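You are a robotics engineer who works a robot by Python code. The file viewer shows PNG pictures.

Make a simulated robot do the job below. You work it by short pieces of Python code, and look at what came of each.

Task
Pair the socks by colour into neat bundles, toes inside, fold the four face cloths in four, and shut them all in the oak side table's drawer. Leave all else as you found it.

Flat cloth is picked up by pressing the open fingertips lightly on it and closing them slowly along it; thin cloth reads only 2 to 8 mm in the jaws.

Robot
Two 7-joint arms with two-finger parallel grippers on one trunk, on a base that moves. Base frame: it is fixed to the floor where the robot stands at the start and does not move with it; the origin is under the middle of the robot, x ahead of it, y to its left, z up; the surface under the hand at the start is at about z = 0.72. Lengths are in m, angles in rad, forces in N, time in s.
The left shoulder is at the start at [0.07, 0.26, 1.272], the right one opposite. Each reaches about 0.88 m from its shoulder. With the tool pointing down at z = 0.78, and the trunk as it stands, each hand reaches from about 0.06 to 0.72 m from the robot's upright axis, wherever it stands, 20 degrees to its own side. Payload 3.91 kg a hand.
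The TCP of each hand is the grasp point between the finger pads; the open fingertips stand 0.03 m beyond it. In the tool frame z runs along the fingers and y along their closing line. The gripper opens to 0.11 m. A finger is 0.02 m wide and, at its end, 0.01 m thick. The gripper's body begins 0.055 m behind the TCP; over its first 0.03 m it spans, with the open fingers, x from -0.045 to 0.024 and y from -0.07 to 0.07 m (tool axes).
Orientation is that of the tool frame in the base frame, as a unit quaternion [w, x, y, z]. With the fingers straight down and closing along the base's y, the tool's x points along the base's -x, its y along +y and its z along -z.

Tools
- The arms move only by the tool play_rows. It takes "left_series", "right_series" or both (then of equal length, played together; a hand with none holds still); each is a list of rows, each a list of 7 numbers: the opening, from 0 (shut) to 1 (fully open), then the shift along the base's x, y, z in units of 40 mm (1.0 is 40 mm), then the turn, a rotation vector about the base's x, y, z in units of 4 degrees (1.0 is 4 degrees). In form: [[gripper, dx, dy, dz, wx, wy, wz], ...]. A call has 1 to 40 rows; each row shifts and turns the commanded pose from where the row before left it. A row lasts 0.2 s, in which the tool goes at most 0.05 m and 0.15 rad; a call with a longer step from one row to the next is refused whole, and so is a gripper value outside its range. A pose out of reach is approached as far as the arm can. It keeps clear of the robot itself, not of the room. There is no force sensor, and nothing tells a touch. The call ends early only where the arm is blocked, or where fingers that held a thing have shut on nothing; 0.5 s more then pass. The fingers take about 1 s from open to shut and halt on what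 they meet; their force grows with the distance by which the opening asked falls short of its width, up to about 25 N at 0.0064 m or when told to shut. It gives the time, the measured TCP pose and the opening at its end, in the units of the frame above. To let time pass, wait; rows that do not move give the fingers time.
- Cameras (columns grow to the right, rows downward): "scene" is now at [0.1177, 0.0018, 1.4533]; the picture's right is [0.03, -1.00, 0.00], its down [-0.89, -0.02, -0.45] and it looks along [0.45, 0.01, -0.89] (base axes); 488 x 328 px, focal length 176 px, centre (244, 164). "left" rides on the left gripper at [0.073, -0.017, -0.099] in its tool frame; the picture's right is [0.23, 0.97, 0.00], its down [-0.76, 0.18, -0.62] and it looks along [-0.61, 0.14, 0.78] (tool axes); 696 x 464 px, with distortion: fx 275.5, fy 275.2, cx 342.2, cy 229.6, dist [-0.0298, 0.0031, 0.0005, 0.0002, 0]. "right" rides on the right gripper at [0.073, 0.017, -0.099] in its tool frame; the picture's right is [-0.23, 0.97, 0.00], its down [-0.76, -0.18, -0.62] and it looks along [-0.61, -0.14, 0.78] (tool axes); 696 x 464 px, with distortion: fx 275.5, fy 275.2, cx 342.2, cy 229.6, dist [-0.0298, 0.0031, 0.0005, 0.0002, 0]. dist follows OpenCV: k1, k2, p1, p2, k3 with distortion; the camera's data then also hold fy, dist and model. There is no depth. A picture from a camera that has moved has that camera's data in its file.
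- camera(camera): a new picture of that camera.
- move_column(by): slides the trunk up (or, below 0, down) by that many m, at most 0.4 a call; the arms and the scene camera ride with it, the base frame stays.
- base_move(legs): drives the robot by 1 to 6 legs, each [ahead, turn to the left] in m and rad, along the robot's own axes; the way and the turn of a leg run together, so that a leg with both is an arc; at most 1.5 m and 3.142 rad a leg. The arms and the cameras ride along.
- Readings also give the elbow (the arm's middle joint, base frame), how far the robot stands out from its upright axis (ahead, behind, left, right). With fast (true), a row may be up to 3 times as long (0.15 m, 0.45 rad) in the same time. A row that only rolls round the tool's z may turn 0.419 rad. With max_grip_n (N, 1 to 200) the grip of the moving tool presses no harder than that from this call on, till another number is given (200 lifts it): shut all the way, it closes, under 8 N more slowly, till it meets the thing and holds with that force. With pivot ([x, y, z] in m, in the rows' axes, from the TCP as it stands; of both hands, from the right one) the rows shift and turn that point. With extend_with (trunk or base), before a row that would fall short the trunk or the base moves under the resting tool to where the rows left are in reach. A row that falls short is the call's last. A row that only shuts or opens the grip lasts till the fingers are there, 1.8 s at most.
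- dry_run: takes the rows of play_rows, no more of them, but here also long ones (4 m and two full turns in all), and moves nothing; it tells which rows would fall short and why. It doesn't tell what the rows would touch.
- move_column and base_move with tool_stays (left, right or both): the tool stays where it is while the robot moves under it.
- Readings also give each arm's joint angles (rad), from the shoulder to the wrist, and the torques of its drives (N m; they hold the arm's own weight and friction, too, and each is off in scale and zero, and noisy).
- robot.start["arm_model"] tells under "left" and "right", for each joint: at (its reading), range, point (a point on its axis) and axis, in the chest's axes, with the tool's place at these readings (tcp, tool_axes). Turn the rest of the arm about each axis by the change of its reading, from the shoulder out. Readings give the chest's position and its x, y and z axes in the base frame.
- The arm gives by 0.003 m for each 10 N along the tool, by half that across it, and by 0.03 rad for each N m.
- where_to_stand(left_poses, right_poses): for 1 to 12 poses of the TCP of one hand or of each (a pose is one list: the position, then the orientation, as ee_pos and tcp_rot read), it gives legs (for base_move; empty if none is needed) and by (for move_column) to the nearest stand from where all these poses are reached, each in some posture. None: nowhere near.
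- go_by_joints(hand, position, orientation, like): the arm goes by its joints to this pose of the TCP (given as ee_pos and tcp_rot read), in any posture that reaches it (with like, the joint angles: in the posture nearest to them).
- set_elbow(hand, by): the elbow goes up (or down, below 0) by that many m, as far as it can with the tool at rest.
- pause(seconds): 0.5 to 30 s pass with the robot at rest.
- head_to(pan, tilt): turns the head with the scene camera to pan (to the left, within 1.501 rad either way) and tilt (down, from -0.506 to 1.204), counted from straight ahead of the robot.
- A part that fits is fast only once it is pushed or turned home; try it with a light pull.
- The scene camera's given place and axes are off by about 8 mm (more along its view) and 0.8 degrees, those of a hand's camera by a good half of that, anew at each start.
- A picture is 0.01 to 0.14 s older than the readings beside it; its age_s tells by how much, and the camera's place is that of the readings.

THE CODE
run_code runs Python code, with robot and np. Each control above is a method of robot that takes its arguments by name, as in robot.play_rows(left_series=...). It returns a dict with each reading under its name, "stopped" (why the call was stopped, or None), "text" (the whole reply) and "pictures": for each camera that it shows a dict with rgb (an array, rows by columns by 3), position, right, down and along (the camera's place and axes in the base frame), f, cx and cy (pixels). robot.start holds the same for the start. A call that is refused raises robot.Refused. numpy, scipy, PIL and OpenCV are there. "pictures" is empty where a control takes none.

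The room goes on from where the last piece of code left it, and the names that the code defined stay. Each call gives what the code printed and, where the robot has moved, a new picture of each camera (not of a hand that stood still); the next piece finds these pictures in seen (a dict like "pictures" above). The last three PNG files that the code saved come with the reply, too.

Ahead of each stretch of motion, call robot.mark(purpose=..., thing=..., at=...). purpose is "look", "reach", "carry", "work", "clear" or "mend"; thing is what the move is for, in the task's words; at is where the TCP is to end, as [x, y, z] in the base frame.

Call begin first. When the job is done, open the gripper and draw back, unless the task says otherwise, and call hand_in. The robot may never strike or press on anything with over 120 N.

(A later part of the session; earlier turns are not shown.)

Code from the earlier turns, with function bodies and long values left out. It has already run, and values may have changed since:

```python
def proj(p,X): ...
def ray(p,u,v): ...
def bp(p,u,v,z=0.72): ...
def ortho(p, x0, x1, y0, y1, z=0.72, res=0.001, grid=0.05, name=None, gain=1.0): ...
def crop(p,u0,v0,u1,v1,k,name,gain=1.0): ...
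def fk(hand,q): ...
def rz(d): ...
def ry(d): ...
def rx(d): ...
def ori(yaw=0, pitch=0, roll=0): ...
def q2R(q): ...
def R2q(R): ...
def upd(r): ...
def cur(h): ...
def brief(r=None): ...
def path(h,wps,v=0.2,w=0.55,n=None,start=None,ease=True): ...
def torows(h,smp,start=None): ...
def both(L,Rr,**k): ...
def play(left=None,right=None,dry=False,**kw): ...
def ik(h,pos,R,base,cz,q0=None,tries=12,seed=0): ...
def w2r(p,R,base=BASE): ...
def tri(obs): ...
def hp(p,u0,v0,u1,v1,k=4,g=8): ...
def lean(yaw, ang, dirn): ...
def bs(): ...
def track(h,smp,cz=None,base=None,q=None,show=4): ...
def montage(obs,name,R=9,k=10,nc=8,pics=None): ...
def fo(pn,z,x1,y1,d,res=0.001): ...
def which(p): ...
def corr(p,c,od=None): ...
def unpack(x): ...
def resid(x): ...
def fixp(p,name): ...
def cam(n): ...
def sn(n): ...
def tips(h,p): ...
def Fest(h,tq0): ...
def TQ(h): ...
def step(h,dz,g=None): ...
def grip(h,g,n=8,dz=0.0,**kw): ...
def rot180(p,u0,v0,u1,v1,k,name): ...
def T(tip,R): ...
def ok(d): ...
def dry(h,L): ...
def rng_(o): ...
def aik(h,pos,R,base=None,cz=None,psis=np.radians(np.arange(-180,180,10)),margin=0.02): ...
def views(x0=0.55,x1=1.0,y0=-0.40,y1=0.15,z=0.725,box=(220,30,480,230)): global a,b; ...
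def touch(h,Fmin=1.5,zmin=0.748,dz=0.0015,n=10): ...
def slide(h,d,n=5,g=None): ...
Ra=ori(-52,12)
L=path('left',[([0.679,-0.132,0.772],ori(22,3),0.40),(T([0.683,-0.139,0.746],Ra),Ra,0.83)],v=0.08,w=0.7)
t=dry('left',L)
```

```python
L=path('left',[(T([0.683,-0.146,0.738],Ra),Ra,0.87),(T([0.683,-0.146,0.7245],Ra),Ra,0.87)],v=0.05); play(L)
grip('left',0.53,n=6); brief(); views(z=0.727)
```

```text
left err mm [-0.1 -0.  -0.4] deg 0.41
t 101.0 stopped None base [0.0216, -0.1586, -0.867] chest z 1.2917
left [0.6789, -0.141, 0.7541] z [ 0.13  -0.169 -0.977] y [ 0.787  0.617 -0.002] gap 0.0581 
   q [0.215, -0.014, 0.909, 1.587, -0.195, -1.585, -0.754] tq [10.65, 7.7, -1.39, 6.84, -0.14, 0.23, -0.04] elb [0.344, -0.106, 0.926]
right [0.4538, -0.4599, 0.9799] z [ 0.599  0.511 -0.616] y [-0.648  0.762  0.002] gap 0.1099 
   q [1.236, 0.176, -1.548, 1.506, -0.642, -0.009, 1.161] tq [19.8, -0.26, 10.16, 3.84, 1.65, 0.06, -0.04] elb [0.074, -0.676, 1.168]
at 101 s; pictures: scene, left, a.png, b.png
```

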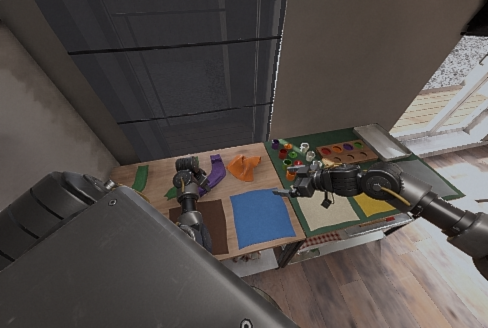

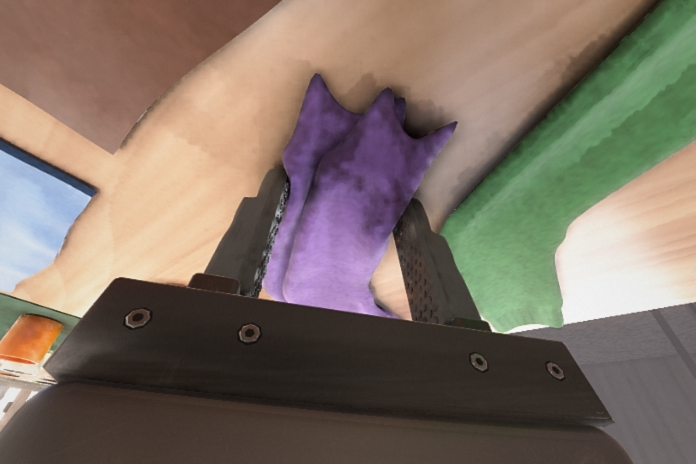

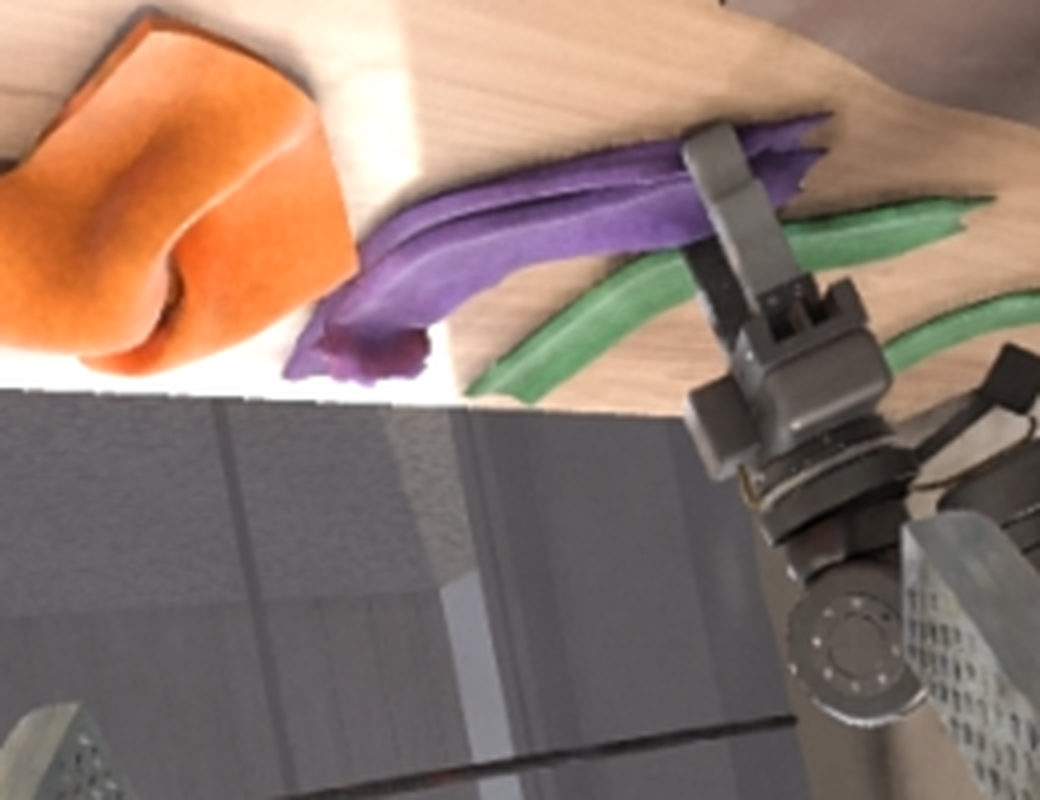

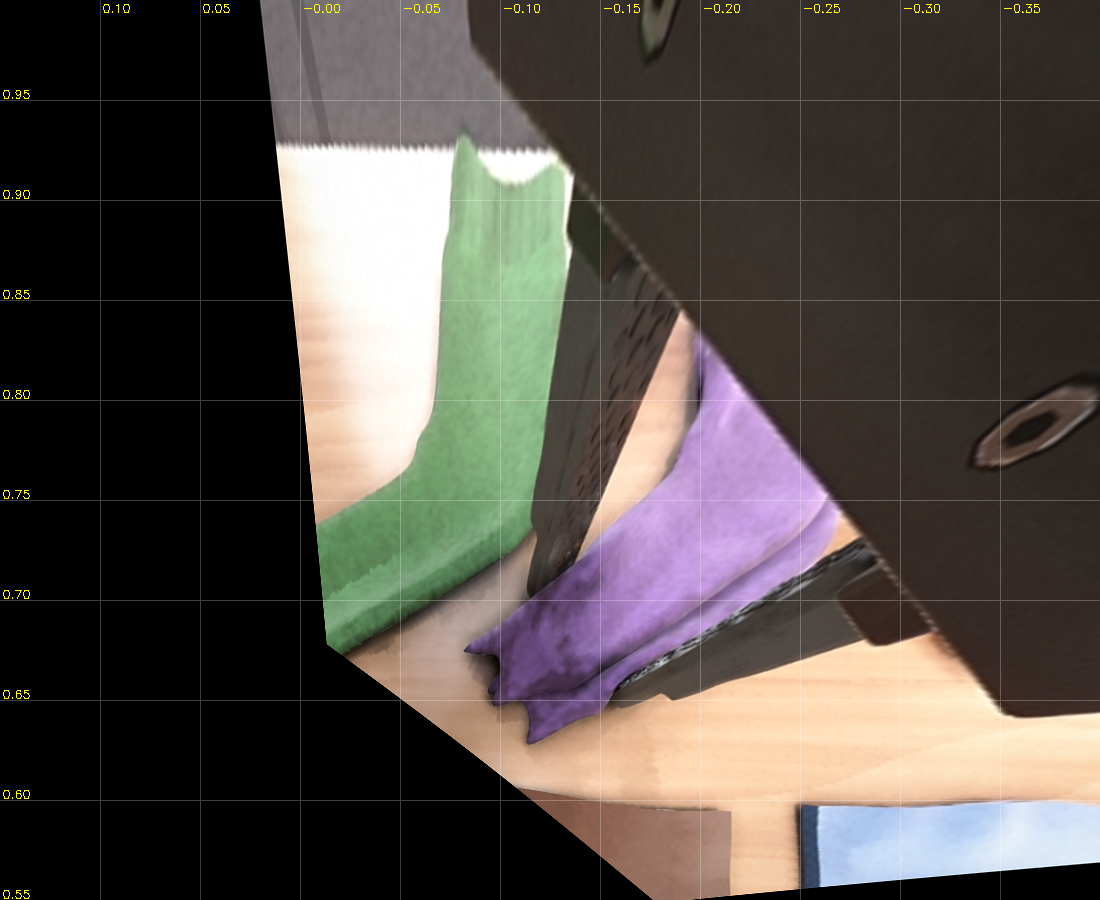

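```python
robot.mark(purpose="reach",thing="purple socks' toes",at=[0.674,-0.128,0.755])
L=path('left',[(T([0.683,-0.146,0.727],Ra),Ra,0.62),(T([0.681,-0.143,0.752],Ra),Ra,0.62),([0.674,-0.128,0.778],ori(36),0.36),([0.674,-0.128,0.760],ori(36),0.36)],v=0.07,w=0.7); t=dry('left',L); print(t)
if 'every' in t:
    play(L); tq0=touch('left',Fmin=2); brief(); views(z=0.727)
```

```text
every row is in reach
left err mm [ 0.6 -0.2 -0.2] deg 0.3
touch [(np.float64(0.7586), -0.1), (np.float64(0.7574), -0.3), (np.float64(0.7559), -1.0), (np.float64(0.7545), 2.8)]
t 107.2 stopped None base [0.0216, -0.1586, -0.867] chest z 1.2917
left [0.6743, -0.1281, 0.7545] z [ 0.003 -0.001 -1.   ] y [-0.584  0.812 -0.003] gap 0.0392 
   q [0.152, 0.162, 0.504, 1.506, 0.442, -1.728, 0.529] tq [9.52, 7.58, 0.98, 6.64, 0.07, -0.07, -0.07] elb [0.377, -0.057, 0.929]
right [0.4537, -0.4599, 0.9799] z [ 0.599  0.511 -0.616] y [-0.648  0.762  0.002] gap 0.1099 
   q [1.236, 0.176, -1.548, 1.506, -0.642, -0.009, 1.161] tq [19.75, -0.2, 9.93, 3.78, 1.61, 0.02, -0.01] elb [0.074, -0.676, 1.168]
at 107 s; pictures: scene, left, a.png, b.png
```

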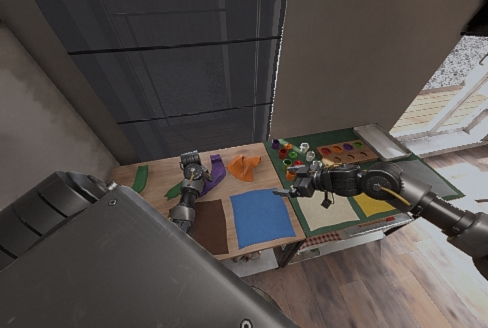

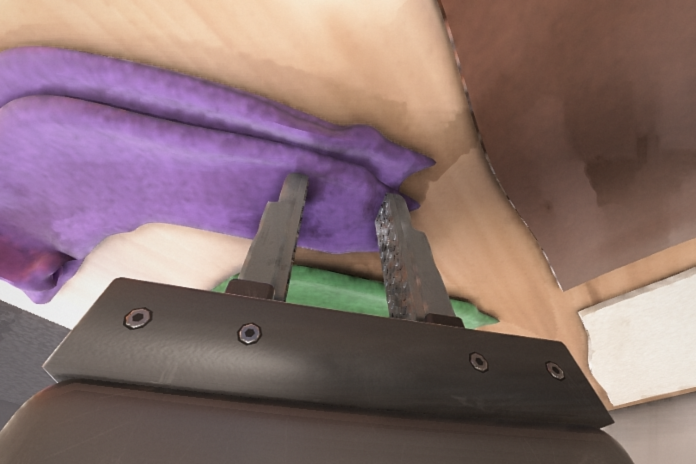

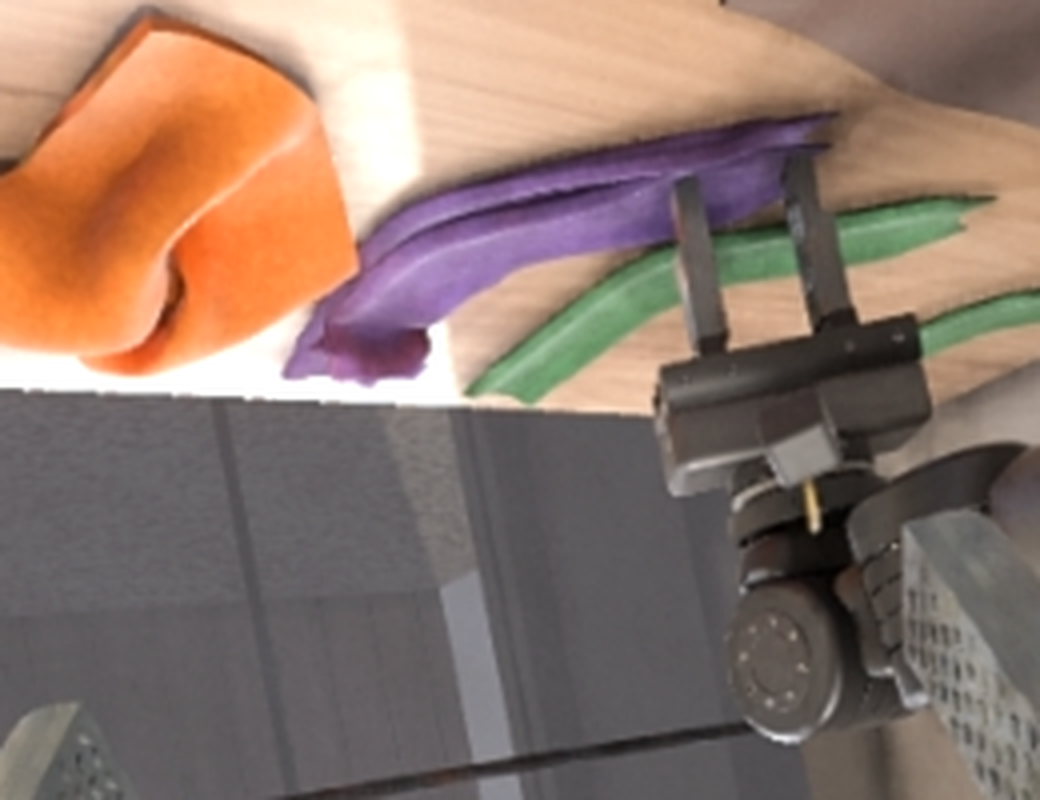

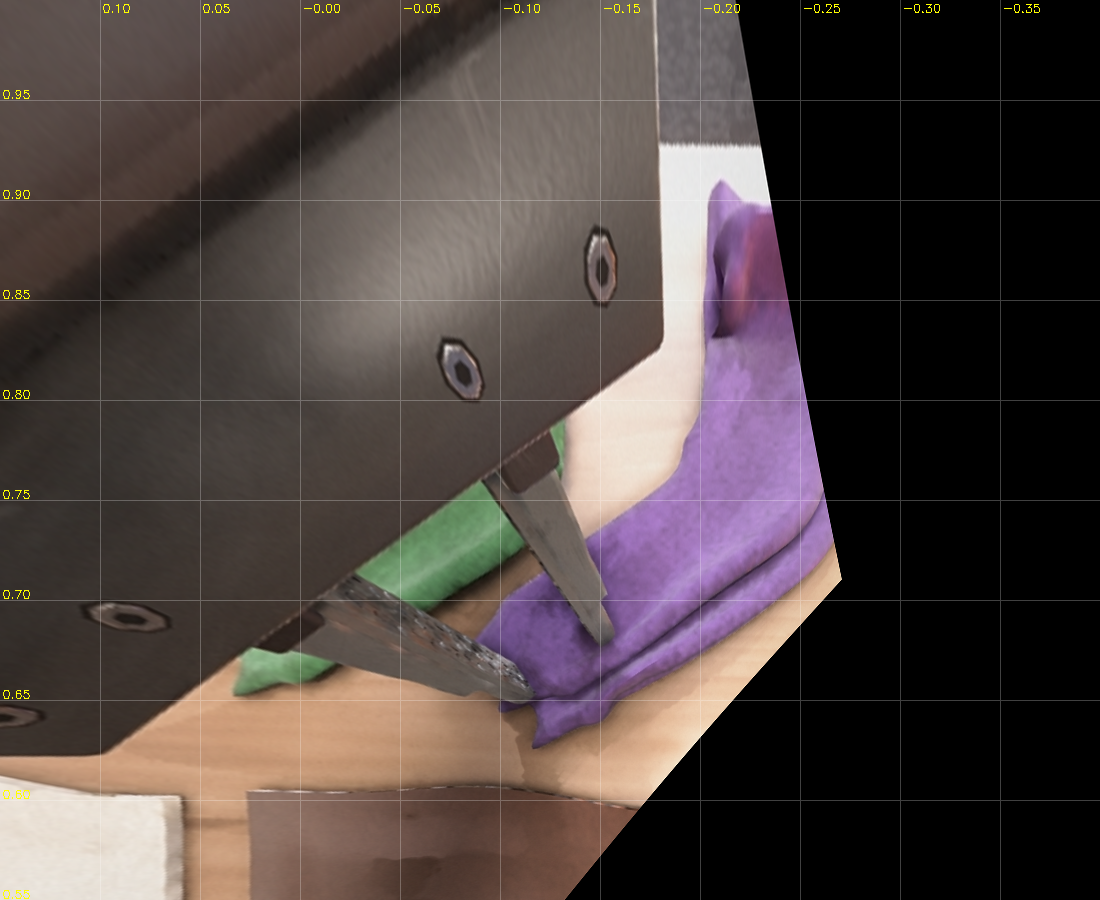

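```python
robot.mark(purpose="work",thing="purple socks' toes",at=[0.674,-0.128,0.7545])
grip('left',0,n=6); brief(); views(z=0.727)
```

```text
t 109.6 stopped None base [0.0216, -0.1586, -0.867] chest z 1.2917
left [0.6747, -0.1285, 0.7547] z [-0.003 -0.003 -1.   ] y [-0.584  0.812 -0.001] gap 0.0054 
   q [0.155, 0.164, 0.504, 1.501, 0.44, -1.733, 0.527] tq [10.4, 8.14, 0.49, 6.55, 0.02, -0.07, -0.03] elb [0.378, -0.057, 0.929]
right [0.4537, -0.4599, 0.9799] z [ 0.599  0.511 -0.616] y [-0.648  0.762  0.002] gap 0.1099 
   q [1.236, 0.176, -1.548, 1.506, -0.642, -0.009, 1.161] tq [19.58, -0.19, 9.92, 3.88, 1.66, 0.05, -0.06] elb [0.074, -0.676, 1.168]
at 110 s; pictures: scene, left, a.png, b.png
```

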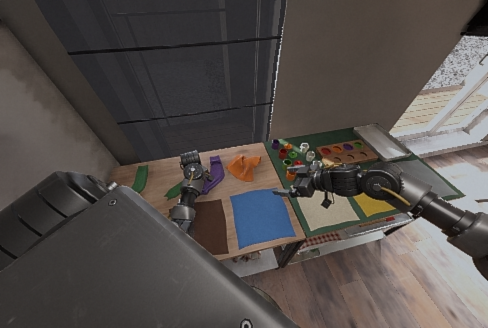

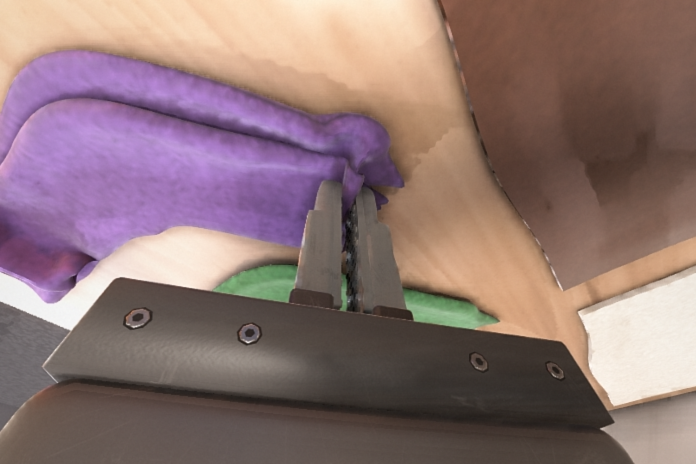

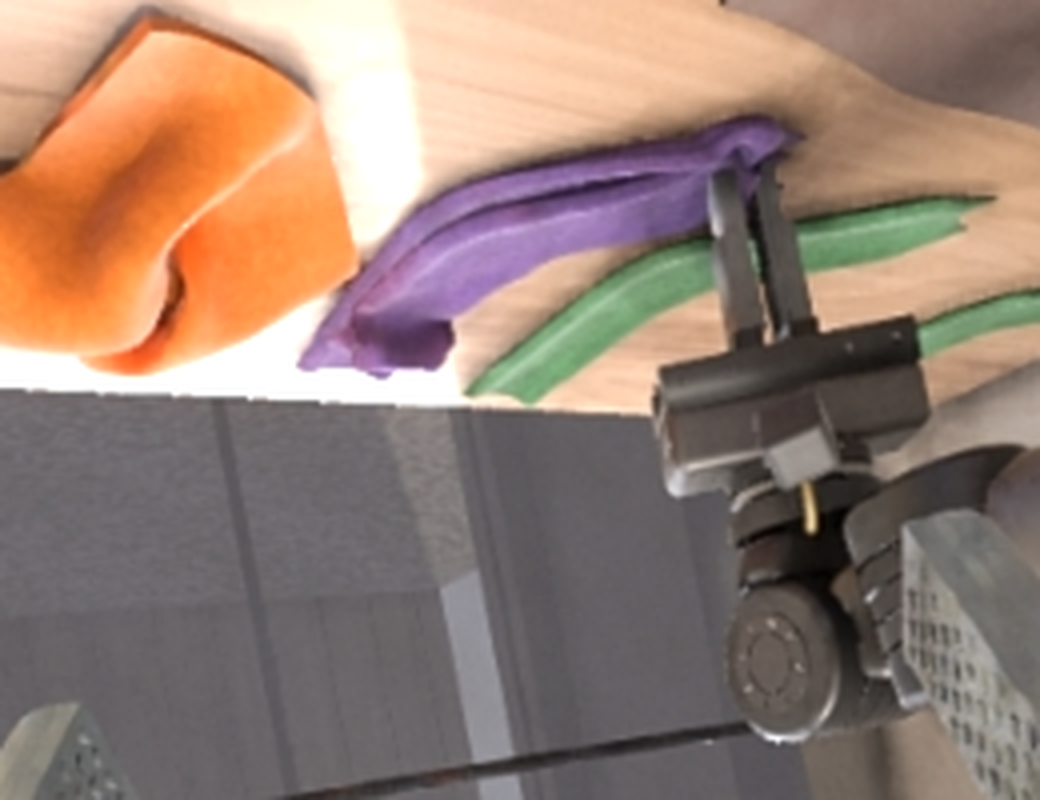

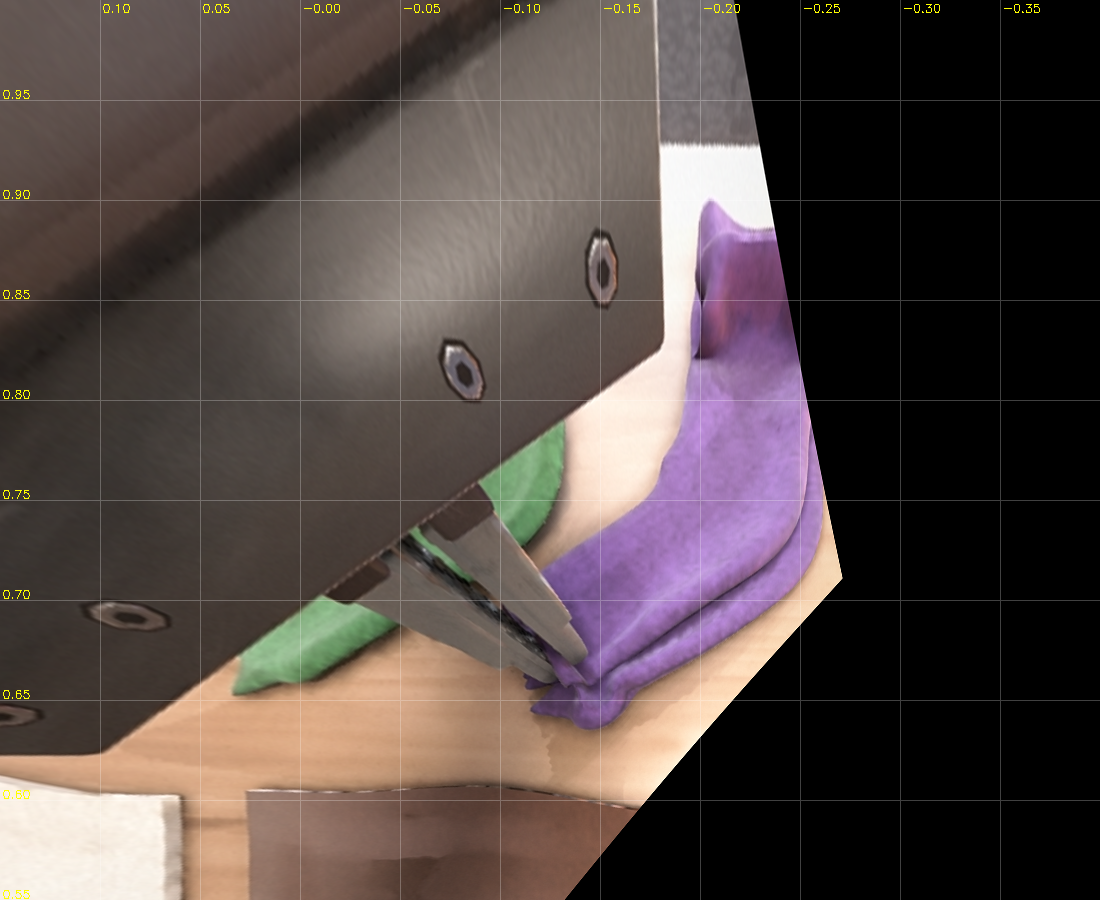

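```python
Rf=lean(65,13,150)
R_1=ori(40); R_2=lean(48,4,140); R_3=lean(58,9,145)
wp=[(T([0.688,-0.143,0.760],R_1),R_1),(T([0.717,-0.174,0.783],R_2),R_2),(T([0.749,-0.204,0.770],R_3),R_3),(T([0.764,-0.216,0.741],Rf),Rf)]
L=path('left',wp,v=0.07,w=0.5); t=dry('left',L); print(t)
if 'every' in t:
    play(L); brief(); views(z=0.73)
```

```text
every row is in reach
left err mm [-0.3  0.2 -1. ] deg 0.21
t 113.3 stopped None base [0.0216, -0.1586, -0.867] chest z 1.2917
left [0.7695, -0.2192, 0.7692] z [-0.196  0.116 -0.974] y [-0.883  0.411  0.227] gap 0.0054 
   q [0.709, 0.319, 0.29, 0.614, 0.475, -1.611, 1.091] tq [20.87, 8.38, 0.38, 6.26, 0.22, -0.13, 0.03] elb [0.527, -0.154, 1.041]
right [0.4537, -0.4598, 0.9799] z [ 0.599  0.511 -0.616] y [-0.648  0.762  0.002] gap 0.1099 
   q [1.236, 0.176, -1.548, 1.506, -0.642, -0.01, 1.161] tq [20.0, -0.2, 10.17, 3.62, 1.64, 0.06, -0.04] elb [0.074, -0.676, 1.168]
at 113 s; pictures: scene, left, a.png, b.png
```

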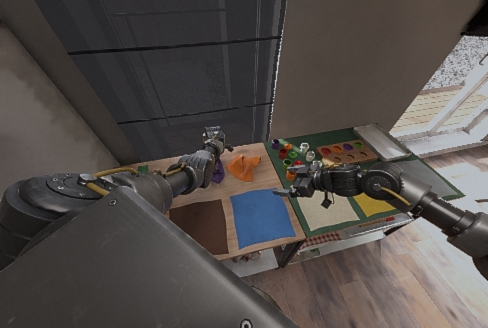

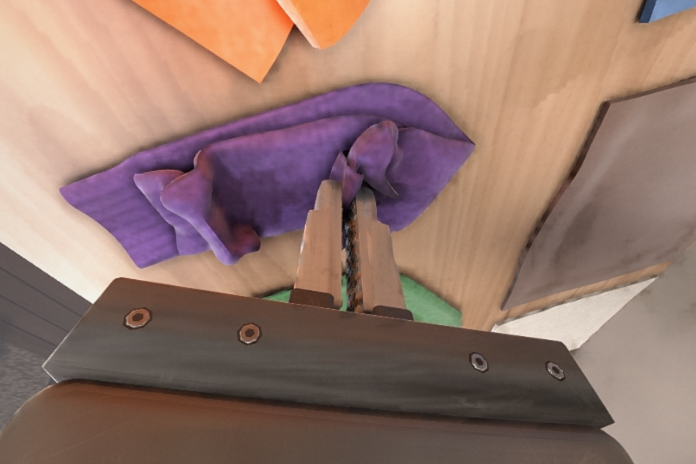

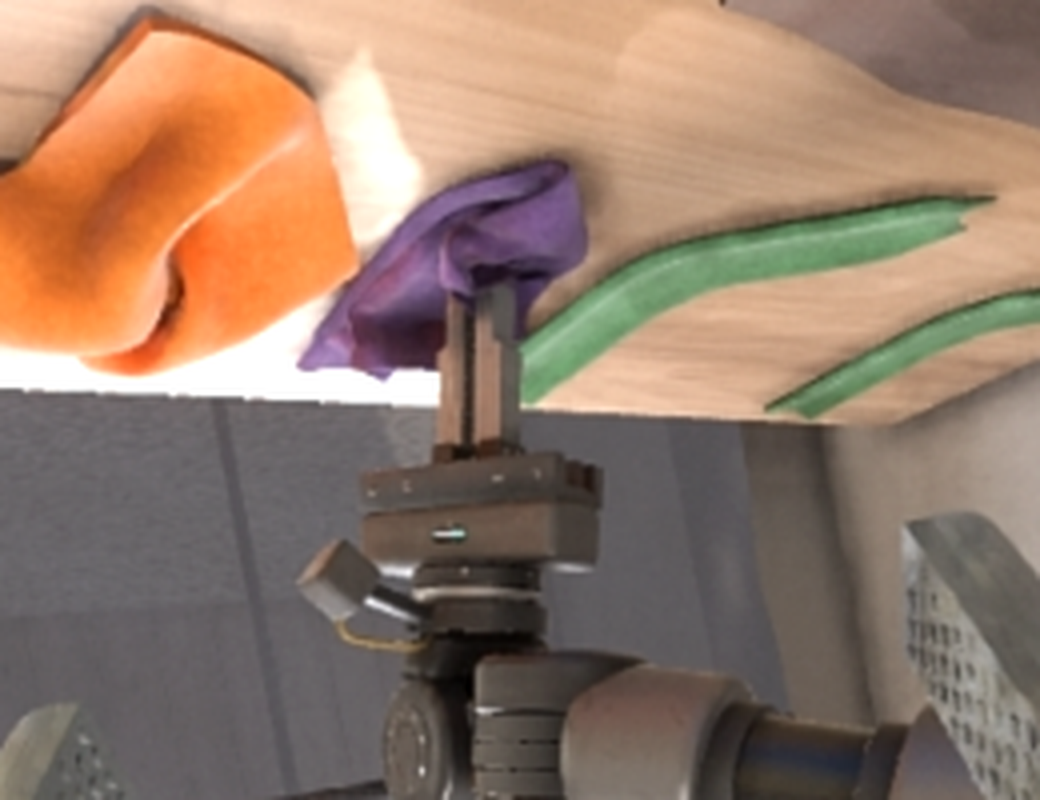

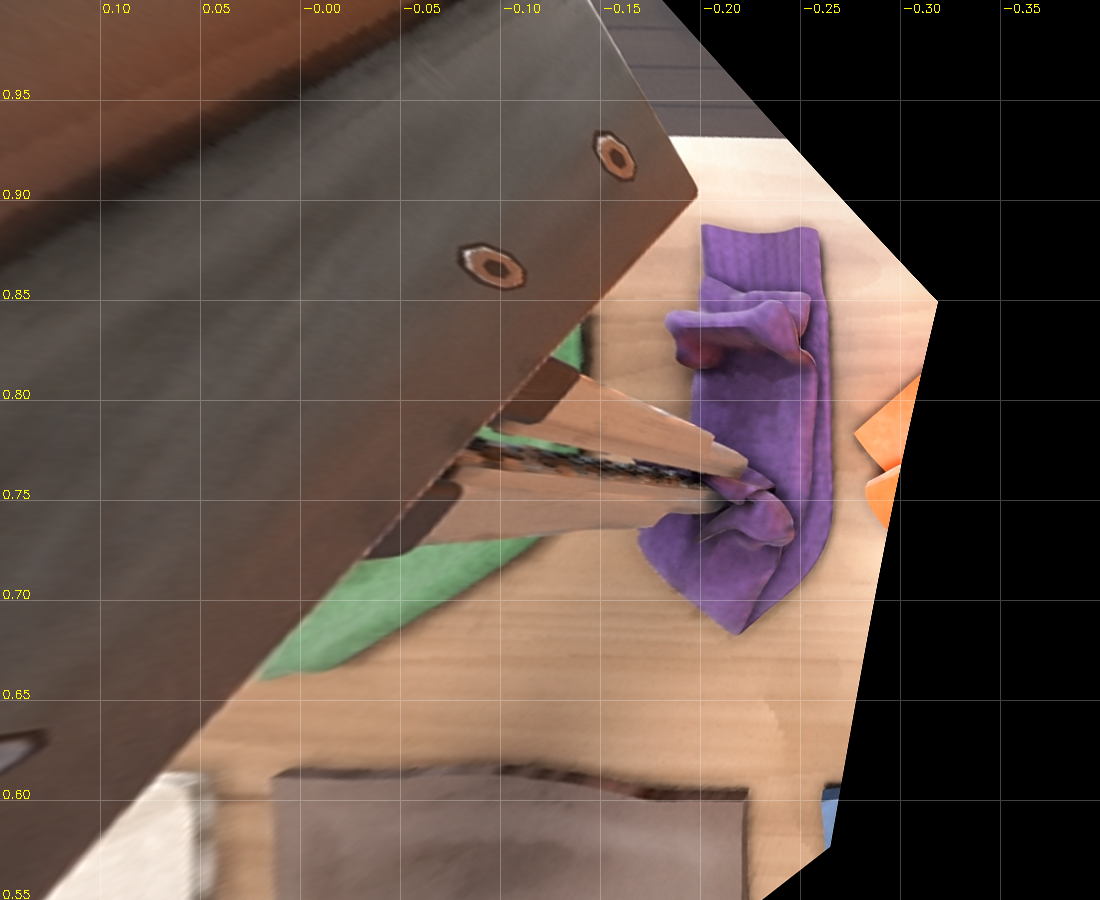

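```python
Rg=lean(75,8,160)
wp=[(T([0.772,-0.220,0.736],Rg),Rg,0)]
play(path('left',wp,v=0.04))
robot.mark(purpose="clear",thing="purple socks",at=[0.80,-0.225,0.80])
wp=[(T([0.784,-0.223,0.738],Rg),Rg,0.22),(T([0.792,-0.225,0.748],Rg),Rg,0.28),([0.805,-0.226,0.805],ori(88),0.36)]
L=path('left',wp,n=10); t=dry('left',L); print(t)
if 'every' in t:
    play(L)
    robot.mark(purpose="reach",thing="purple socks' cuffs",at=[0.83,-0.227,0.755])
    upd(robot.move_column(by=-0.08,tool_stays='left')); brief(); views(z=0.73)
```

```text
left err mm [-0.   0.2  0.8] deg 0.27
every row is in reach
left err mm [ 0.3 -0.5 -0.3] deg 0.26
t 119.3 stopped None base [0.0216, -0.1586, -0.867] chest z 1.2115
left [0.8058, -0.2265, 0.8052] z [ 0.001 -0.004 -1.   ] y [-1.     0.025 -0.001] gap 0.0397 
   q [0.658, 0.384, 0.15, 1.061, 0.785, -1.864, 1.286] tq [20.03, 8.92, 1.15, 6.48, -0.08, 0.09, -0.06] elb [0.531, -0.129, 0.954]
right [0.4545, -0.4597, 0.9005] z [ 0.599  0.511 -0.616] y [-0.648  0.762  0.002] gap 0.1099 
   q [1.239, 0.176, -1.553, 1.504, -0.637, -0.007, 1.164] tq [19.82, 0.15, 9.92, 3.88, 1.55, -0.07, -0.03] elb [0.075, -0.676, 1.089]
at 119 s; pictures: scene, right, left, a.png, b.png
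```

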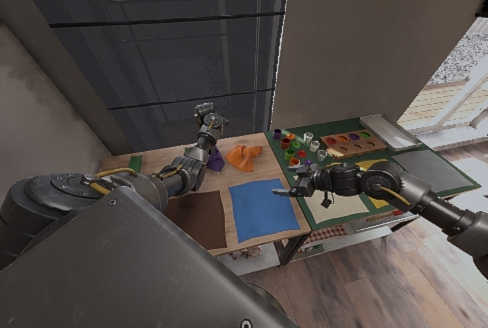

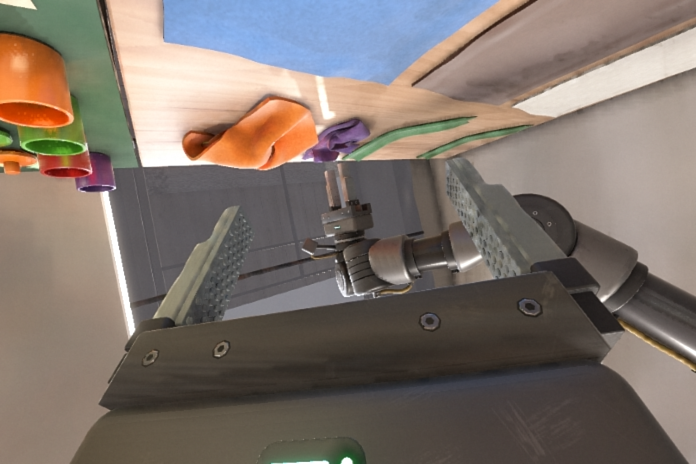

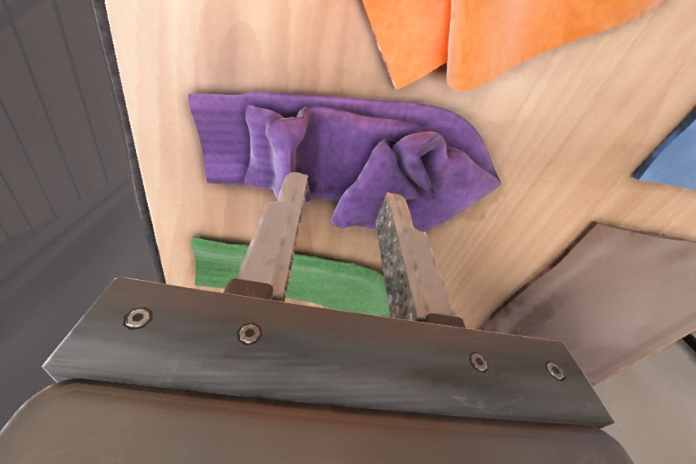

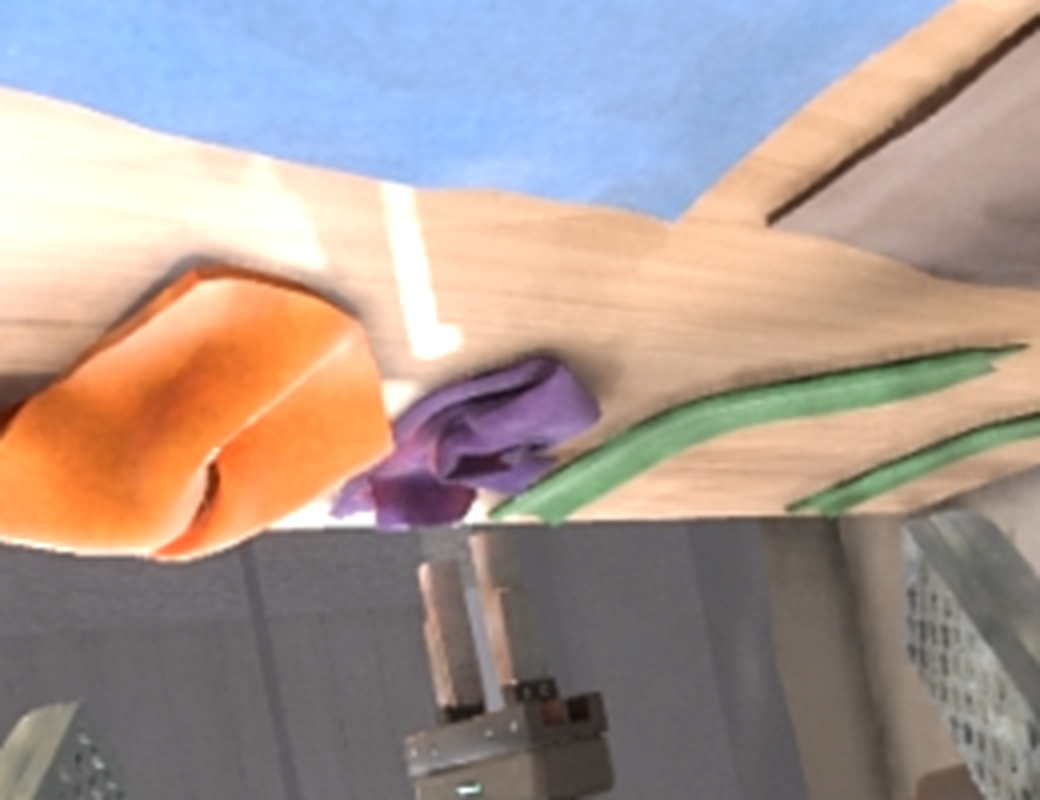

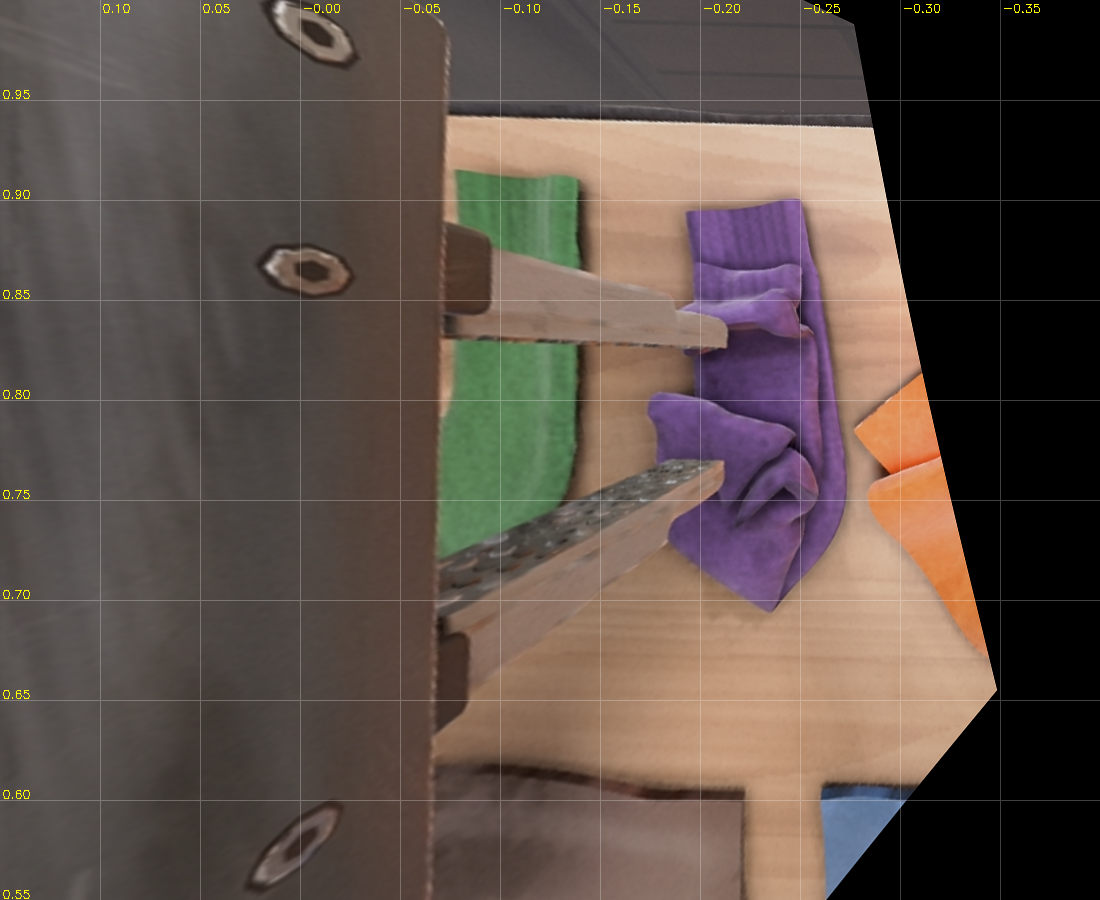

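```python
Rc=ori(92)
L=path('left',[([0.838,-0.224,0.785],Rc,0.31),([0.8385,-0.224,0.7585],Rc,0.31)],v=0.07); t=dry('left',L); print(t)
if 'every' in t:
    play(L); tq0=touch('left',Fmin=1.2); brief(); views(z=0.727)
```

```text
every row is in reach
left err mm [-0.3  0.1 -1.1] deg 0.25
touch [(np.float64(0.7564), -0.0), (np.float64(0.7556), 1.1), (np.float64(0.7545), 2.9)]
t 122.3 stopped None base [0.0216, -0.1586, -0.867] chest z 1.2117
left [0.8379, -0.2238, 0.7545] z [ 0.004  0.001 -1.   ] y [-1.    -0.031 -0.004] gap 0.0338 
   q [0.801, 0.347, 0.354, 0.677, 0.649, -1.522, 1.326] tq [20.36, 7.96, -0.12, 5.81, -0.08, 0.03, -0.01] elb [0.548, -0.16, 0.988]
right [0.4541, -0.4597, 0.9003] z [ 0.599  0.512 -0.616] y [-0.65   0.76   0.001] gap 0.1099 
   q [1.239, 0.176, -1.555, 1.504, -0.637, -0.007, 1.164] tq [19.57, -0.08, 9.99, 3.72, 1.67, 0.09, -0.03] elb [0.075, -0.676, 1.089]
at 122 s; pictures: scene, left, a.png, b.png
```

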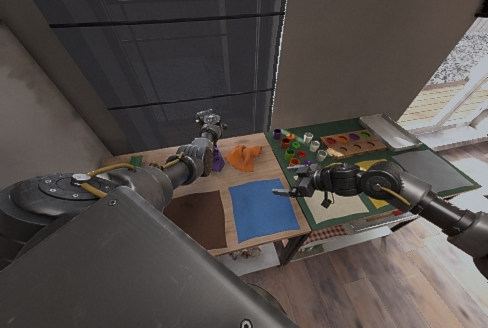

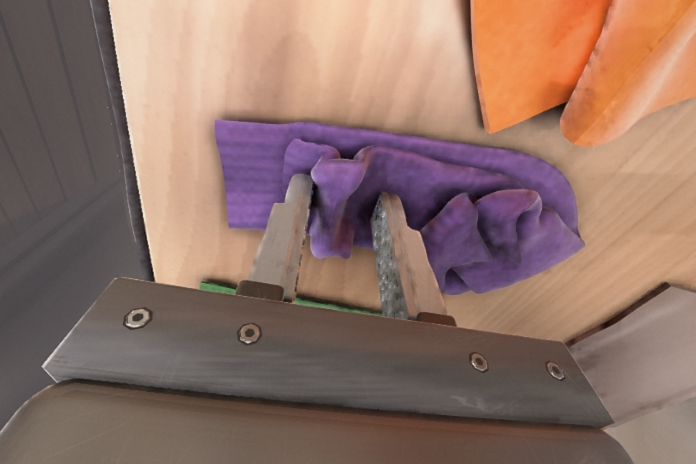

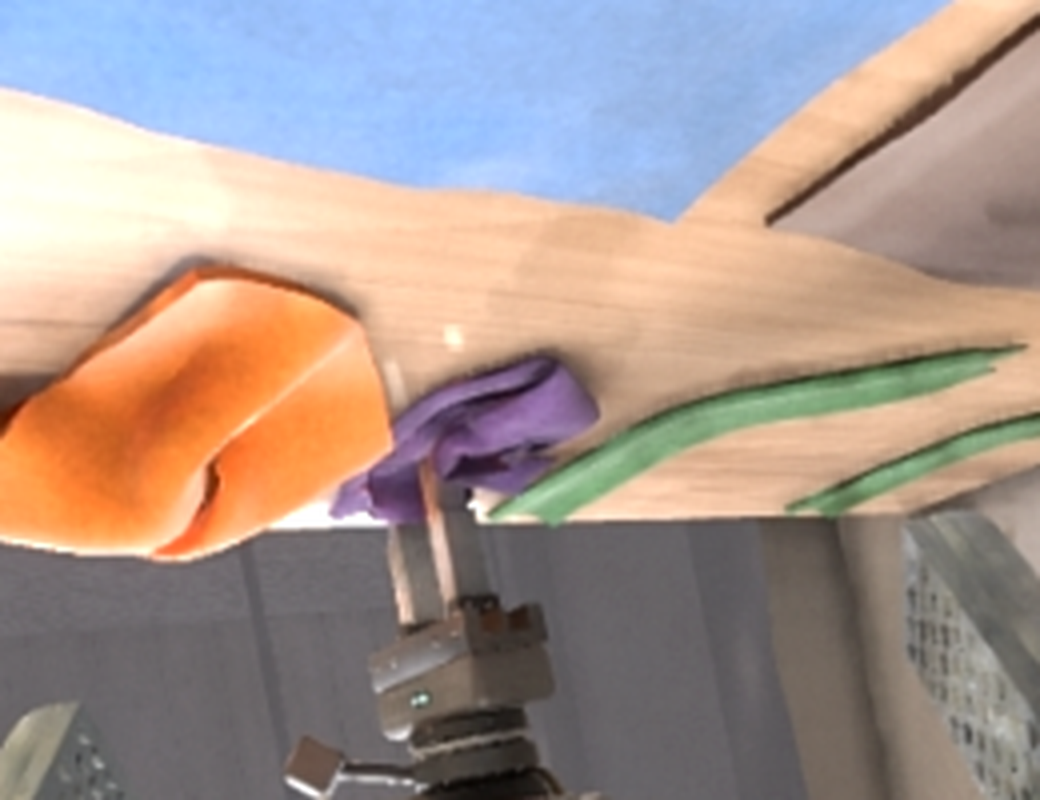

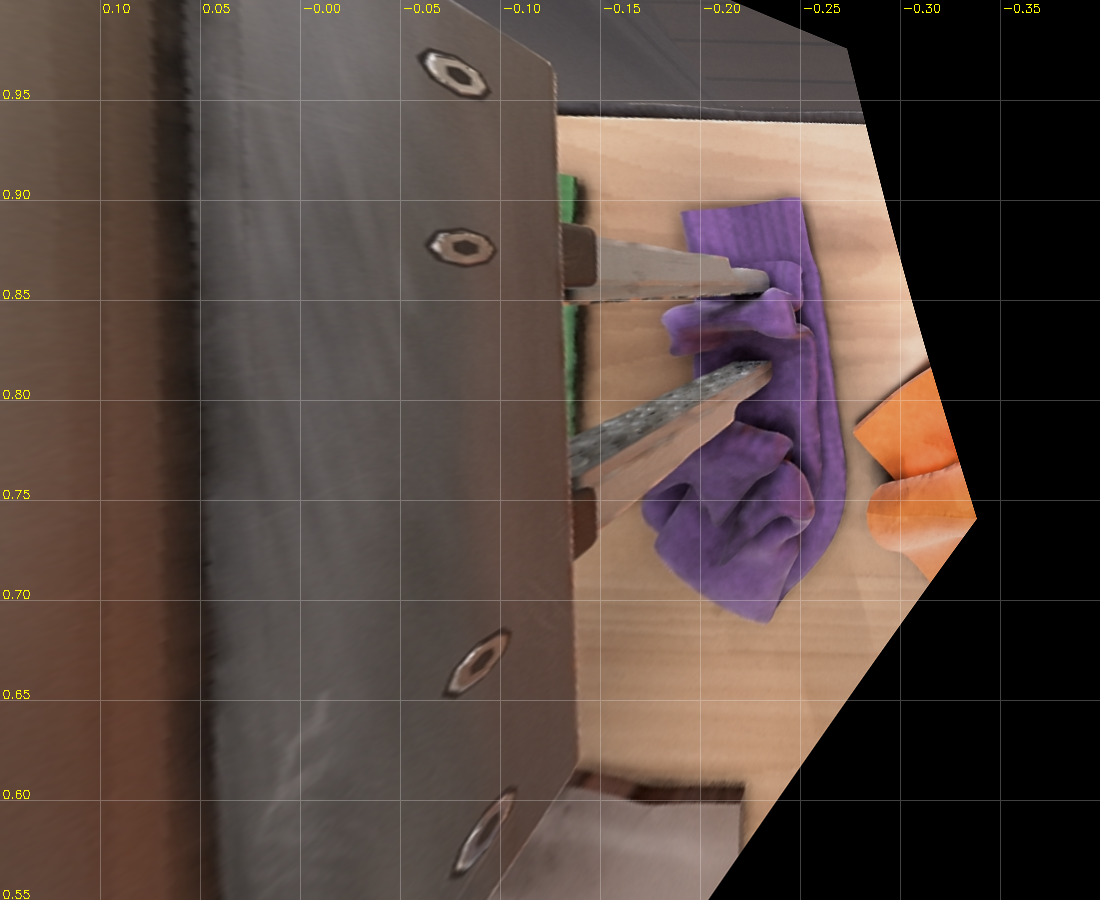

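```python
robot.mark(purpose="work",thing="purple socks' cuffs",at=[0.848,-0.224,0.755])
slide('left',[0.010,0,0.0005],n=7,g=0.62); brief(); views(z=0.727)
```

```text
t 124.0 stopped None base [0.0216, -0.1586, -0.867] chest z 1.2116
left [0.8474, -0.2242, 0.7549] z [-0.001  0.001 -1.   ] y [-1.    -0.031  0.001] gap 0.0686 
   q [0.85, 0.365, 0.374, 0.583, 0.597, -1.473, 1.356] tq [21.84, 8.8, -0.43, 6.22, -0.14, 0.22, -0.02] elb [0.559, -0.162, 1.003]
right [0.4541, -0.4597, 0.9003] z [ 0.599  0.512 -0.616] y [-0.65   0.76   0.001] gap 0.1099 
   q [1.239, 0.176, -1.555, 1.504, -0.637, -0.007, 1.164] tq [19.67, -0.34, 9.85, 3.63, 1.62, 0.04, -0.01] elb [0.075, -0.676, 1.089]
at 124 s; pictures: scene, left, a.png, b.png
```

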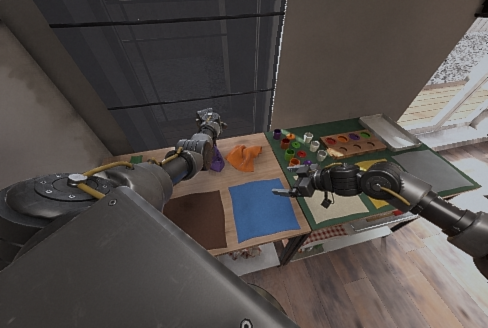

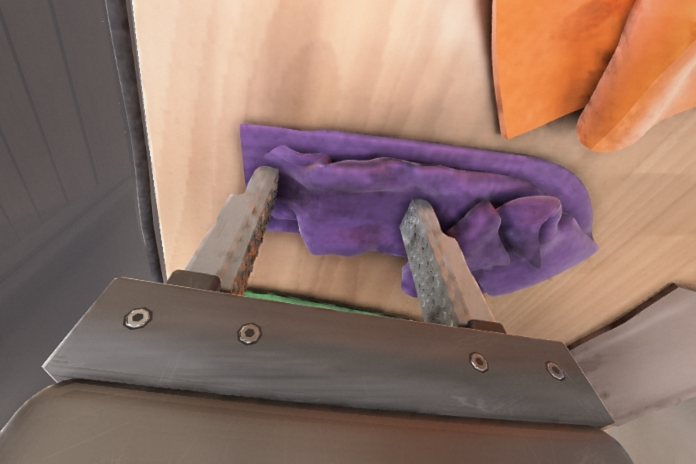

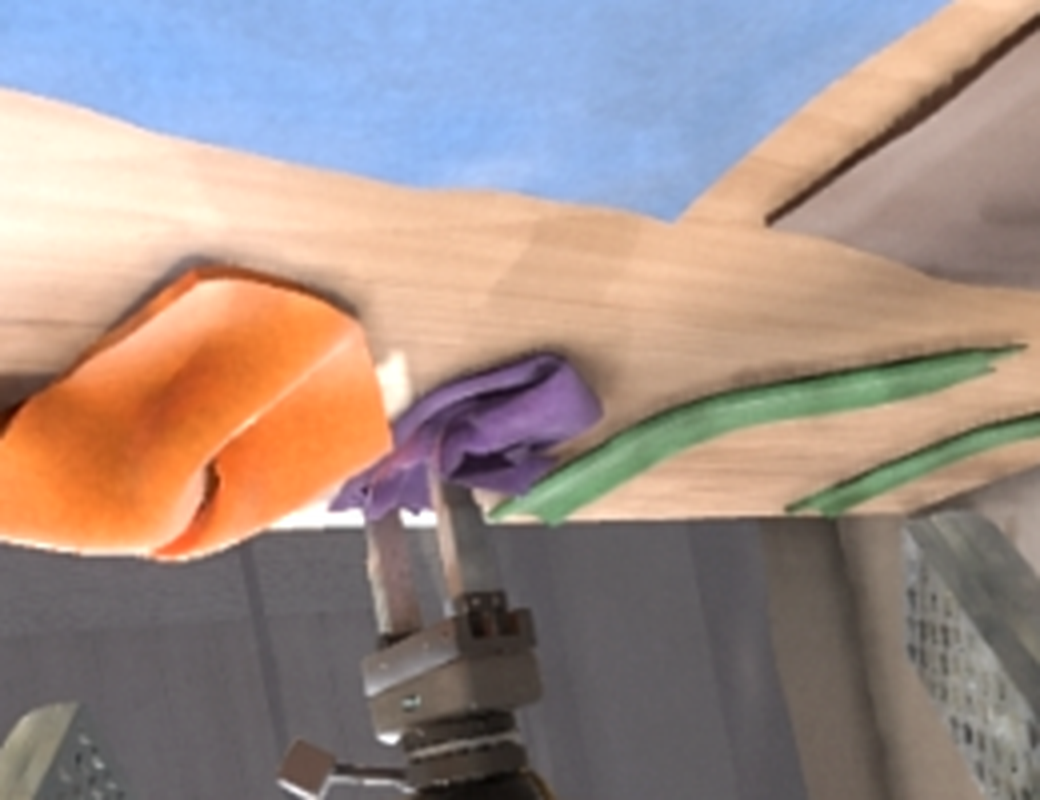

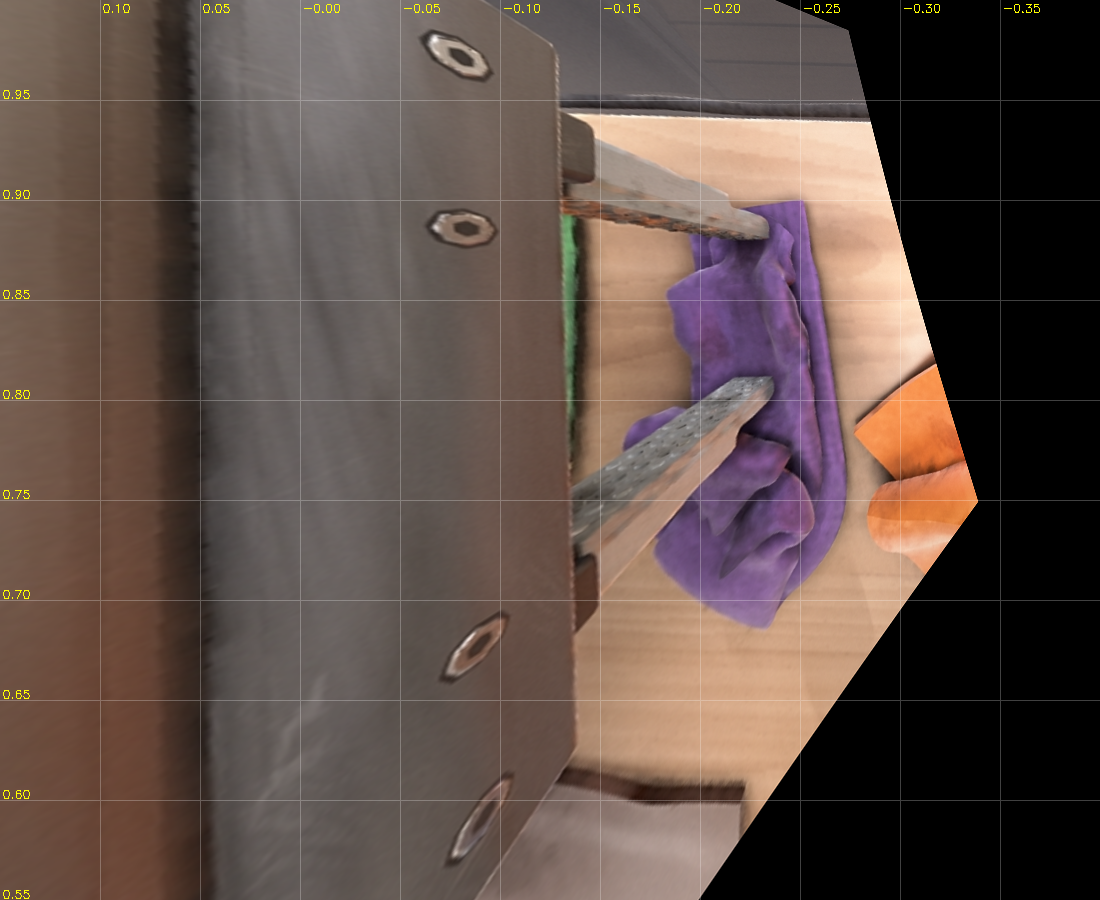

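```python
robot.mark(purpose="reach",thing="purple socks' cuffs",at=[0.876,-0.222,0.7545])
slide('left',[0,0,0.014],n=2)
upd(robot.move_column(by=-0.03,tool_stays='left'))
L=path('left',[([0.874,-0.222,0.769],Rc,0.31),([0.876,-0.222,0.758],Rc,0.31)],v=0.05); t=dry('left',L); print(t)
if 'every' in t:
    play(L); tq0=touch('left',Fmin=2.0); brief(); views(z=0.727)
```

```text
every row is in reach
left err mm [ 0.2 -0.6  0.4] deg 0.42
touch [(np.float64(0.7566), -0.3), (np.float64(0.7558), 1.5), (np.float64(0.7556), 2.6)]
t 128.9 stopped None base [0.0216, -0.1586, -0.867] chest z 1.182
left [0.876, -0.2224, 0.7556] z [ 0.006  0.    -1.   ] y [-0.999 -0.04  -0.006] gap 0.0343 
   q [0.979, 0.429, 0.354, 0.407, 0.494, -1.421, 1.438] tq [21.14, 7.19, 0.05, 5.63, -0.09, 0.13, 0.0] elb [0.586, -0.161, 1.017]
right [0.4539, -0.4596, 0.8701] z [ 0.599  0.512 -0.616] y [-0.65   0.76   0.001] gap 0.1099 
   q [1.237, 0.175, -1.553, 1.504, -0.637, -0.007, 1.162] tq [19.85, -0.23, 10.13, 3.76, 1.62, 0.02, -0.03] elb [0.075, -0.676, 1.059]
at 129 s; pictures: scene, right, left, a.png, b.png
```

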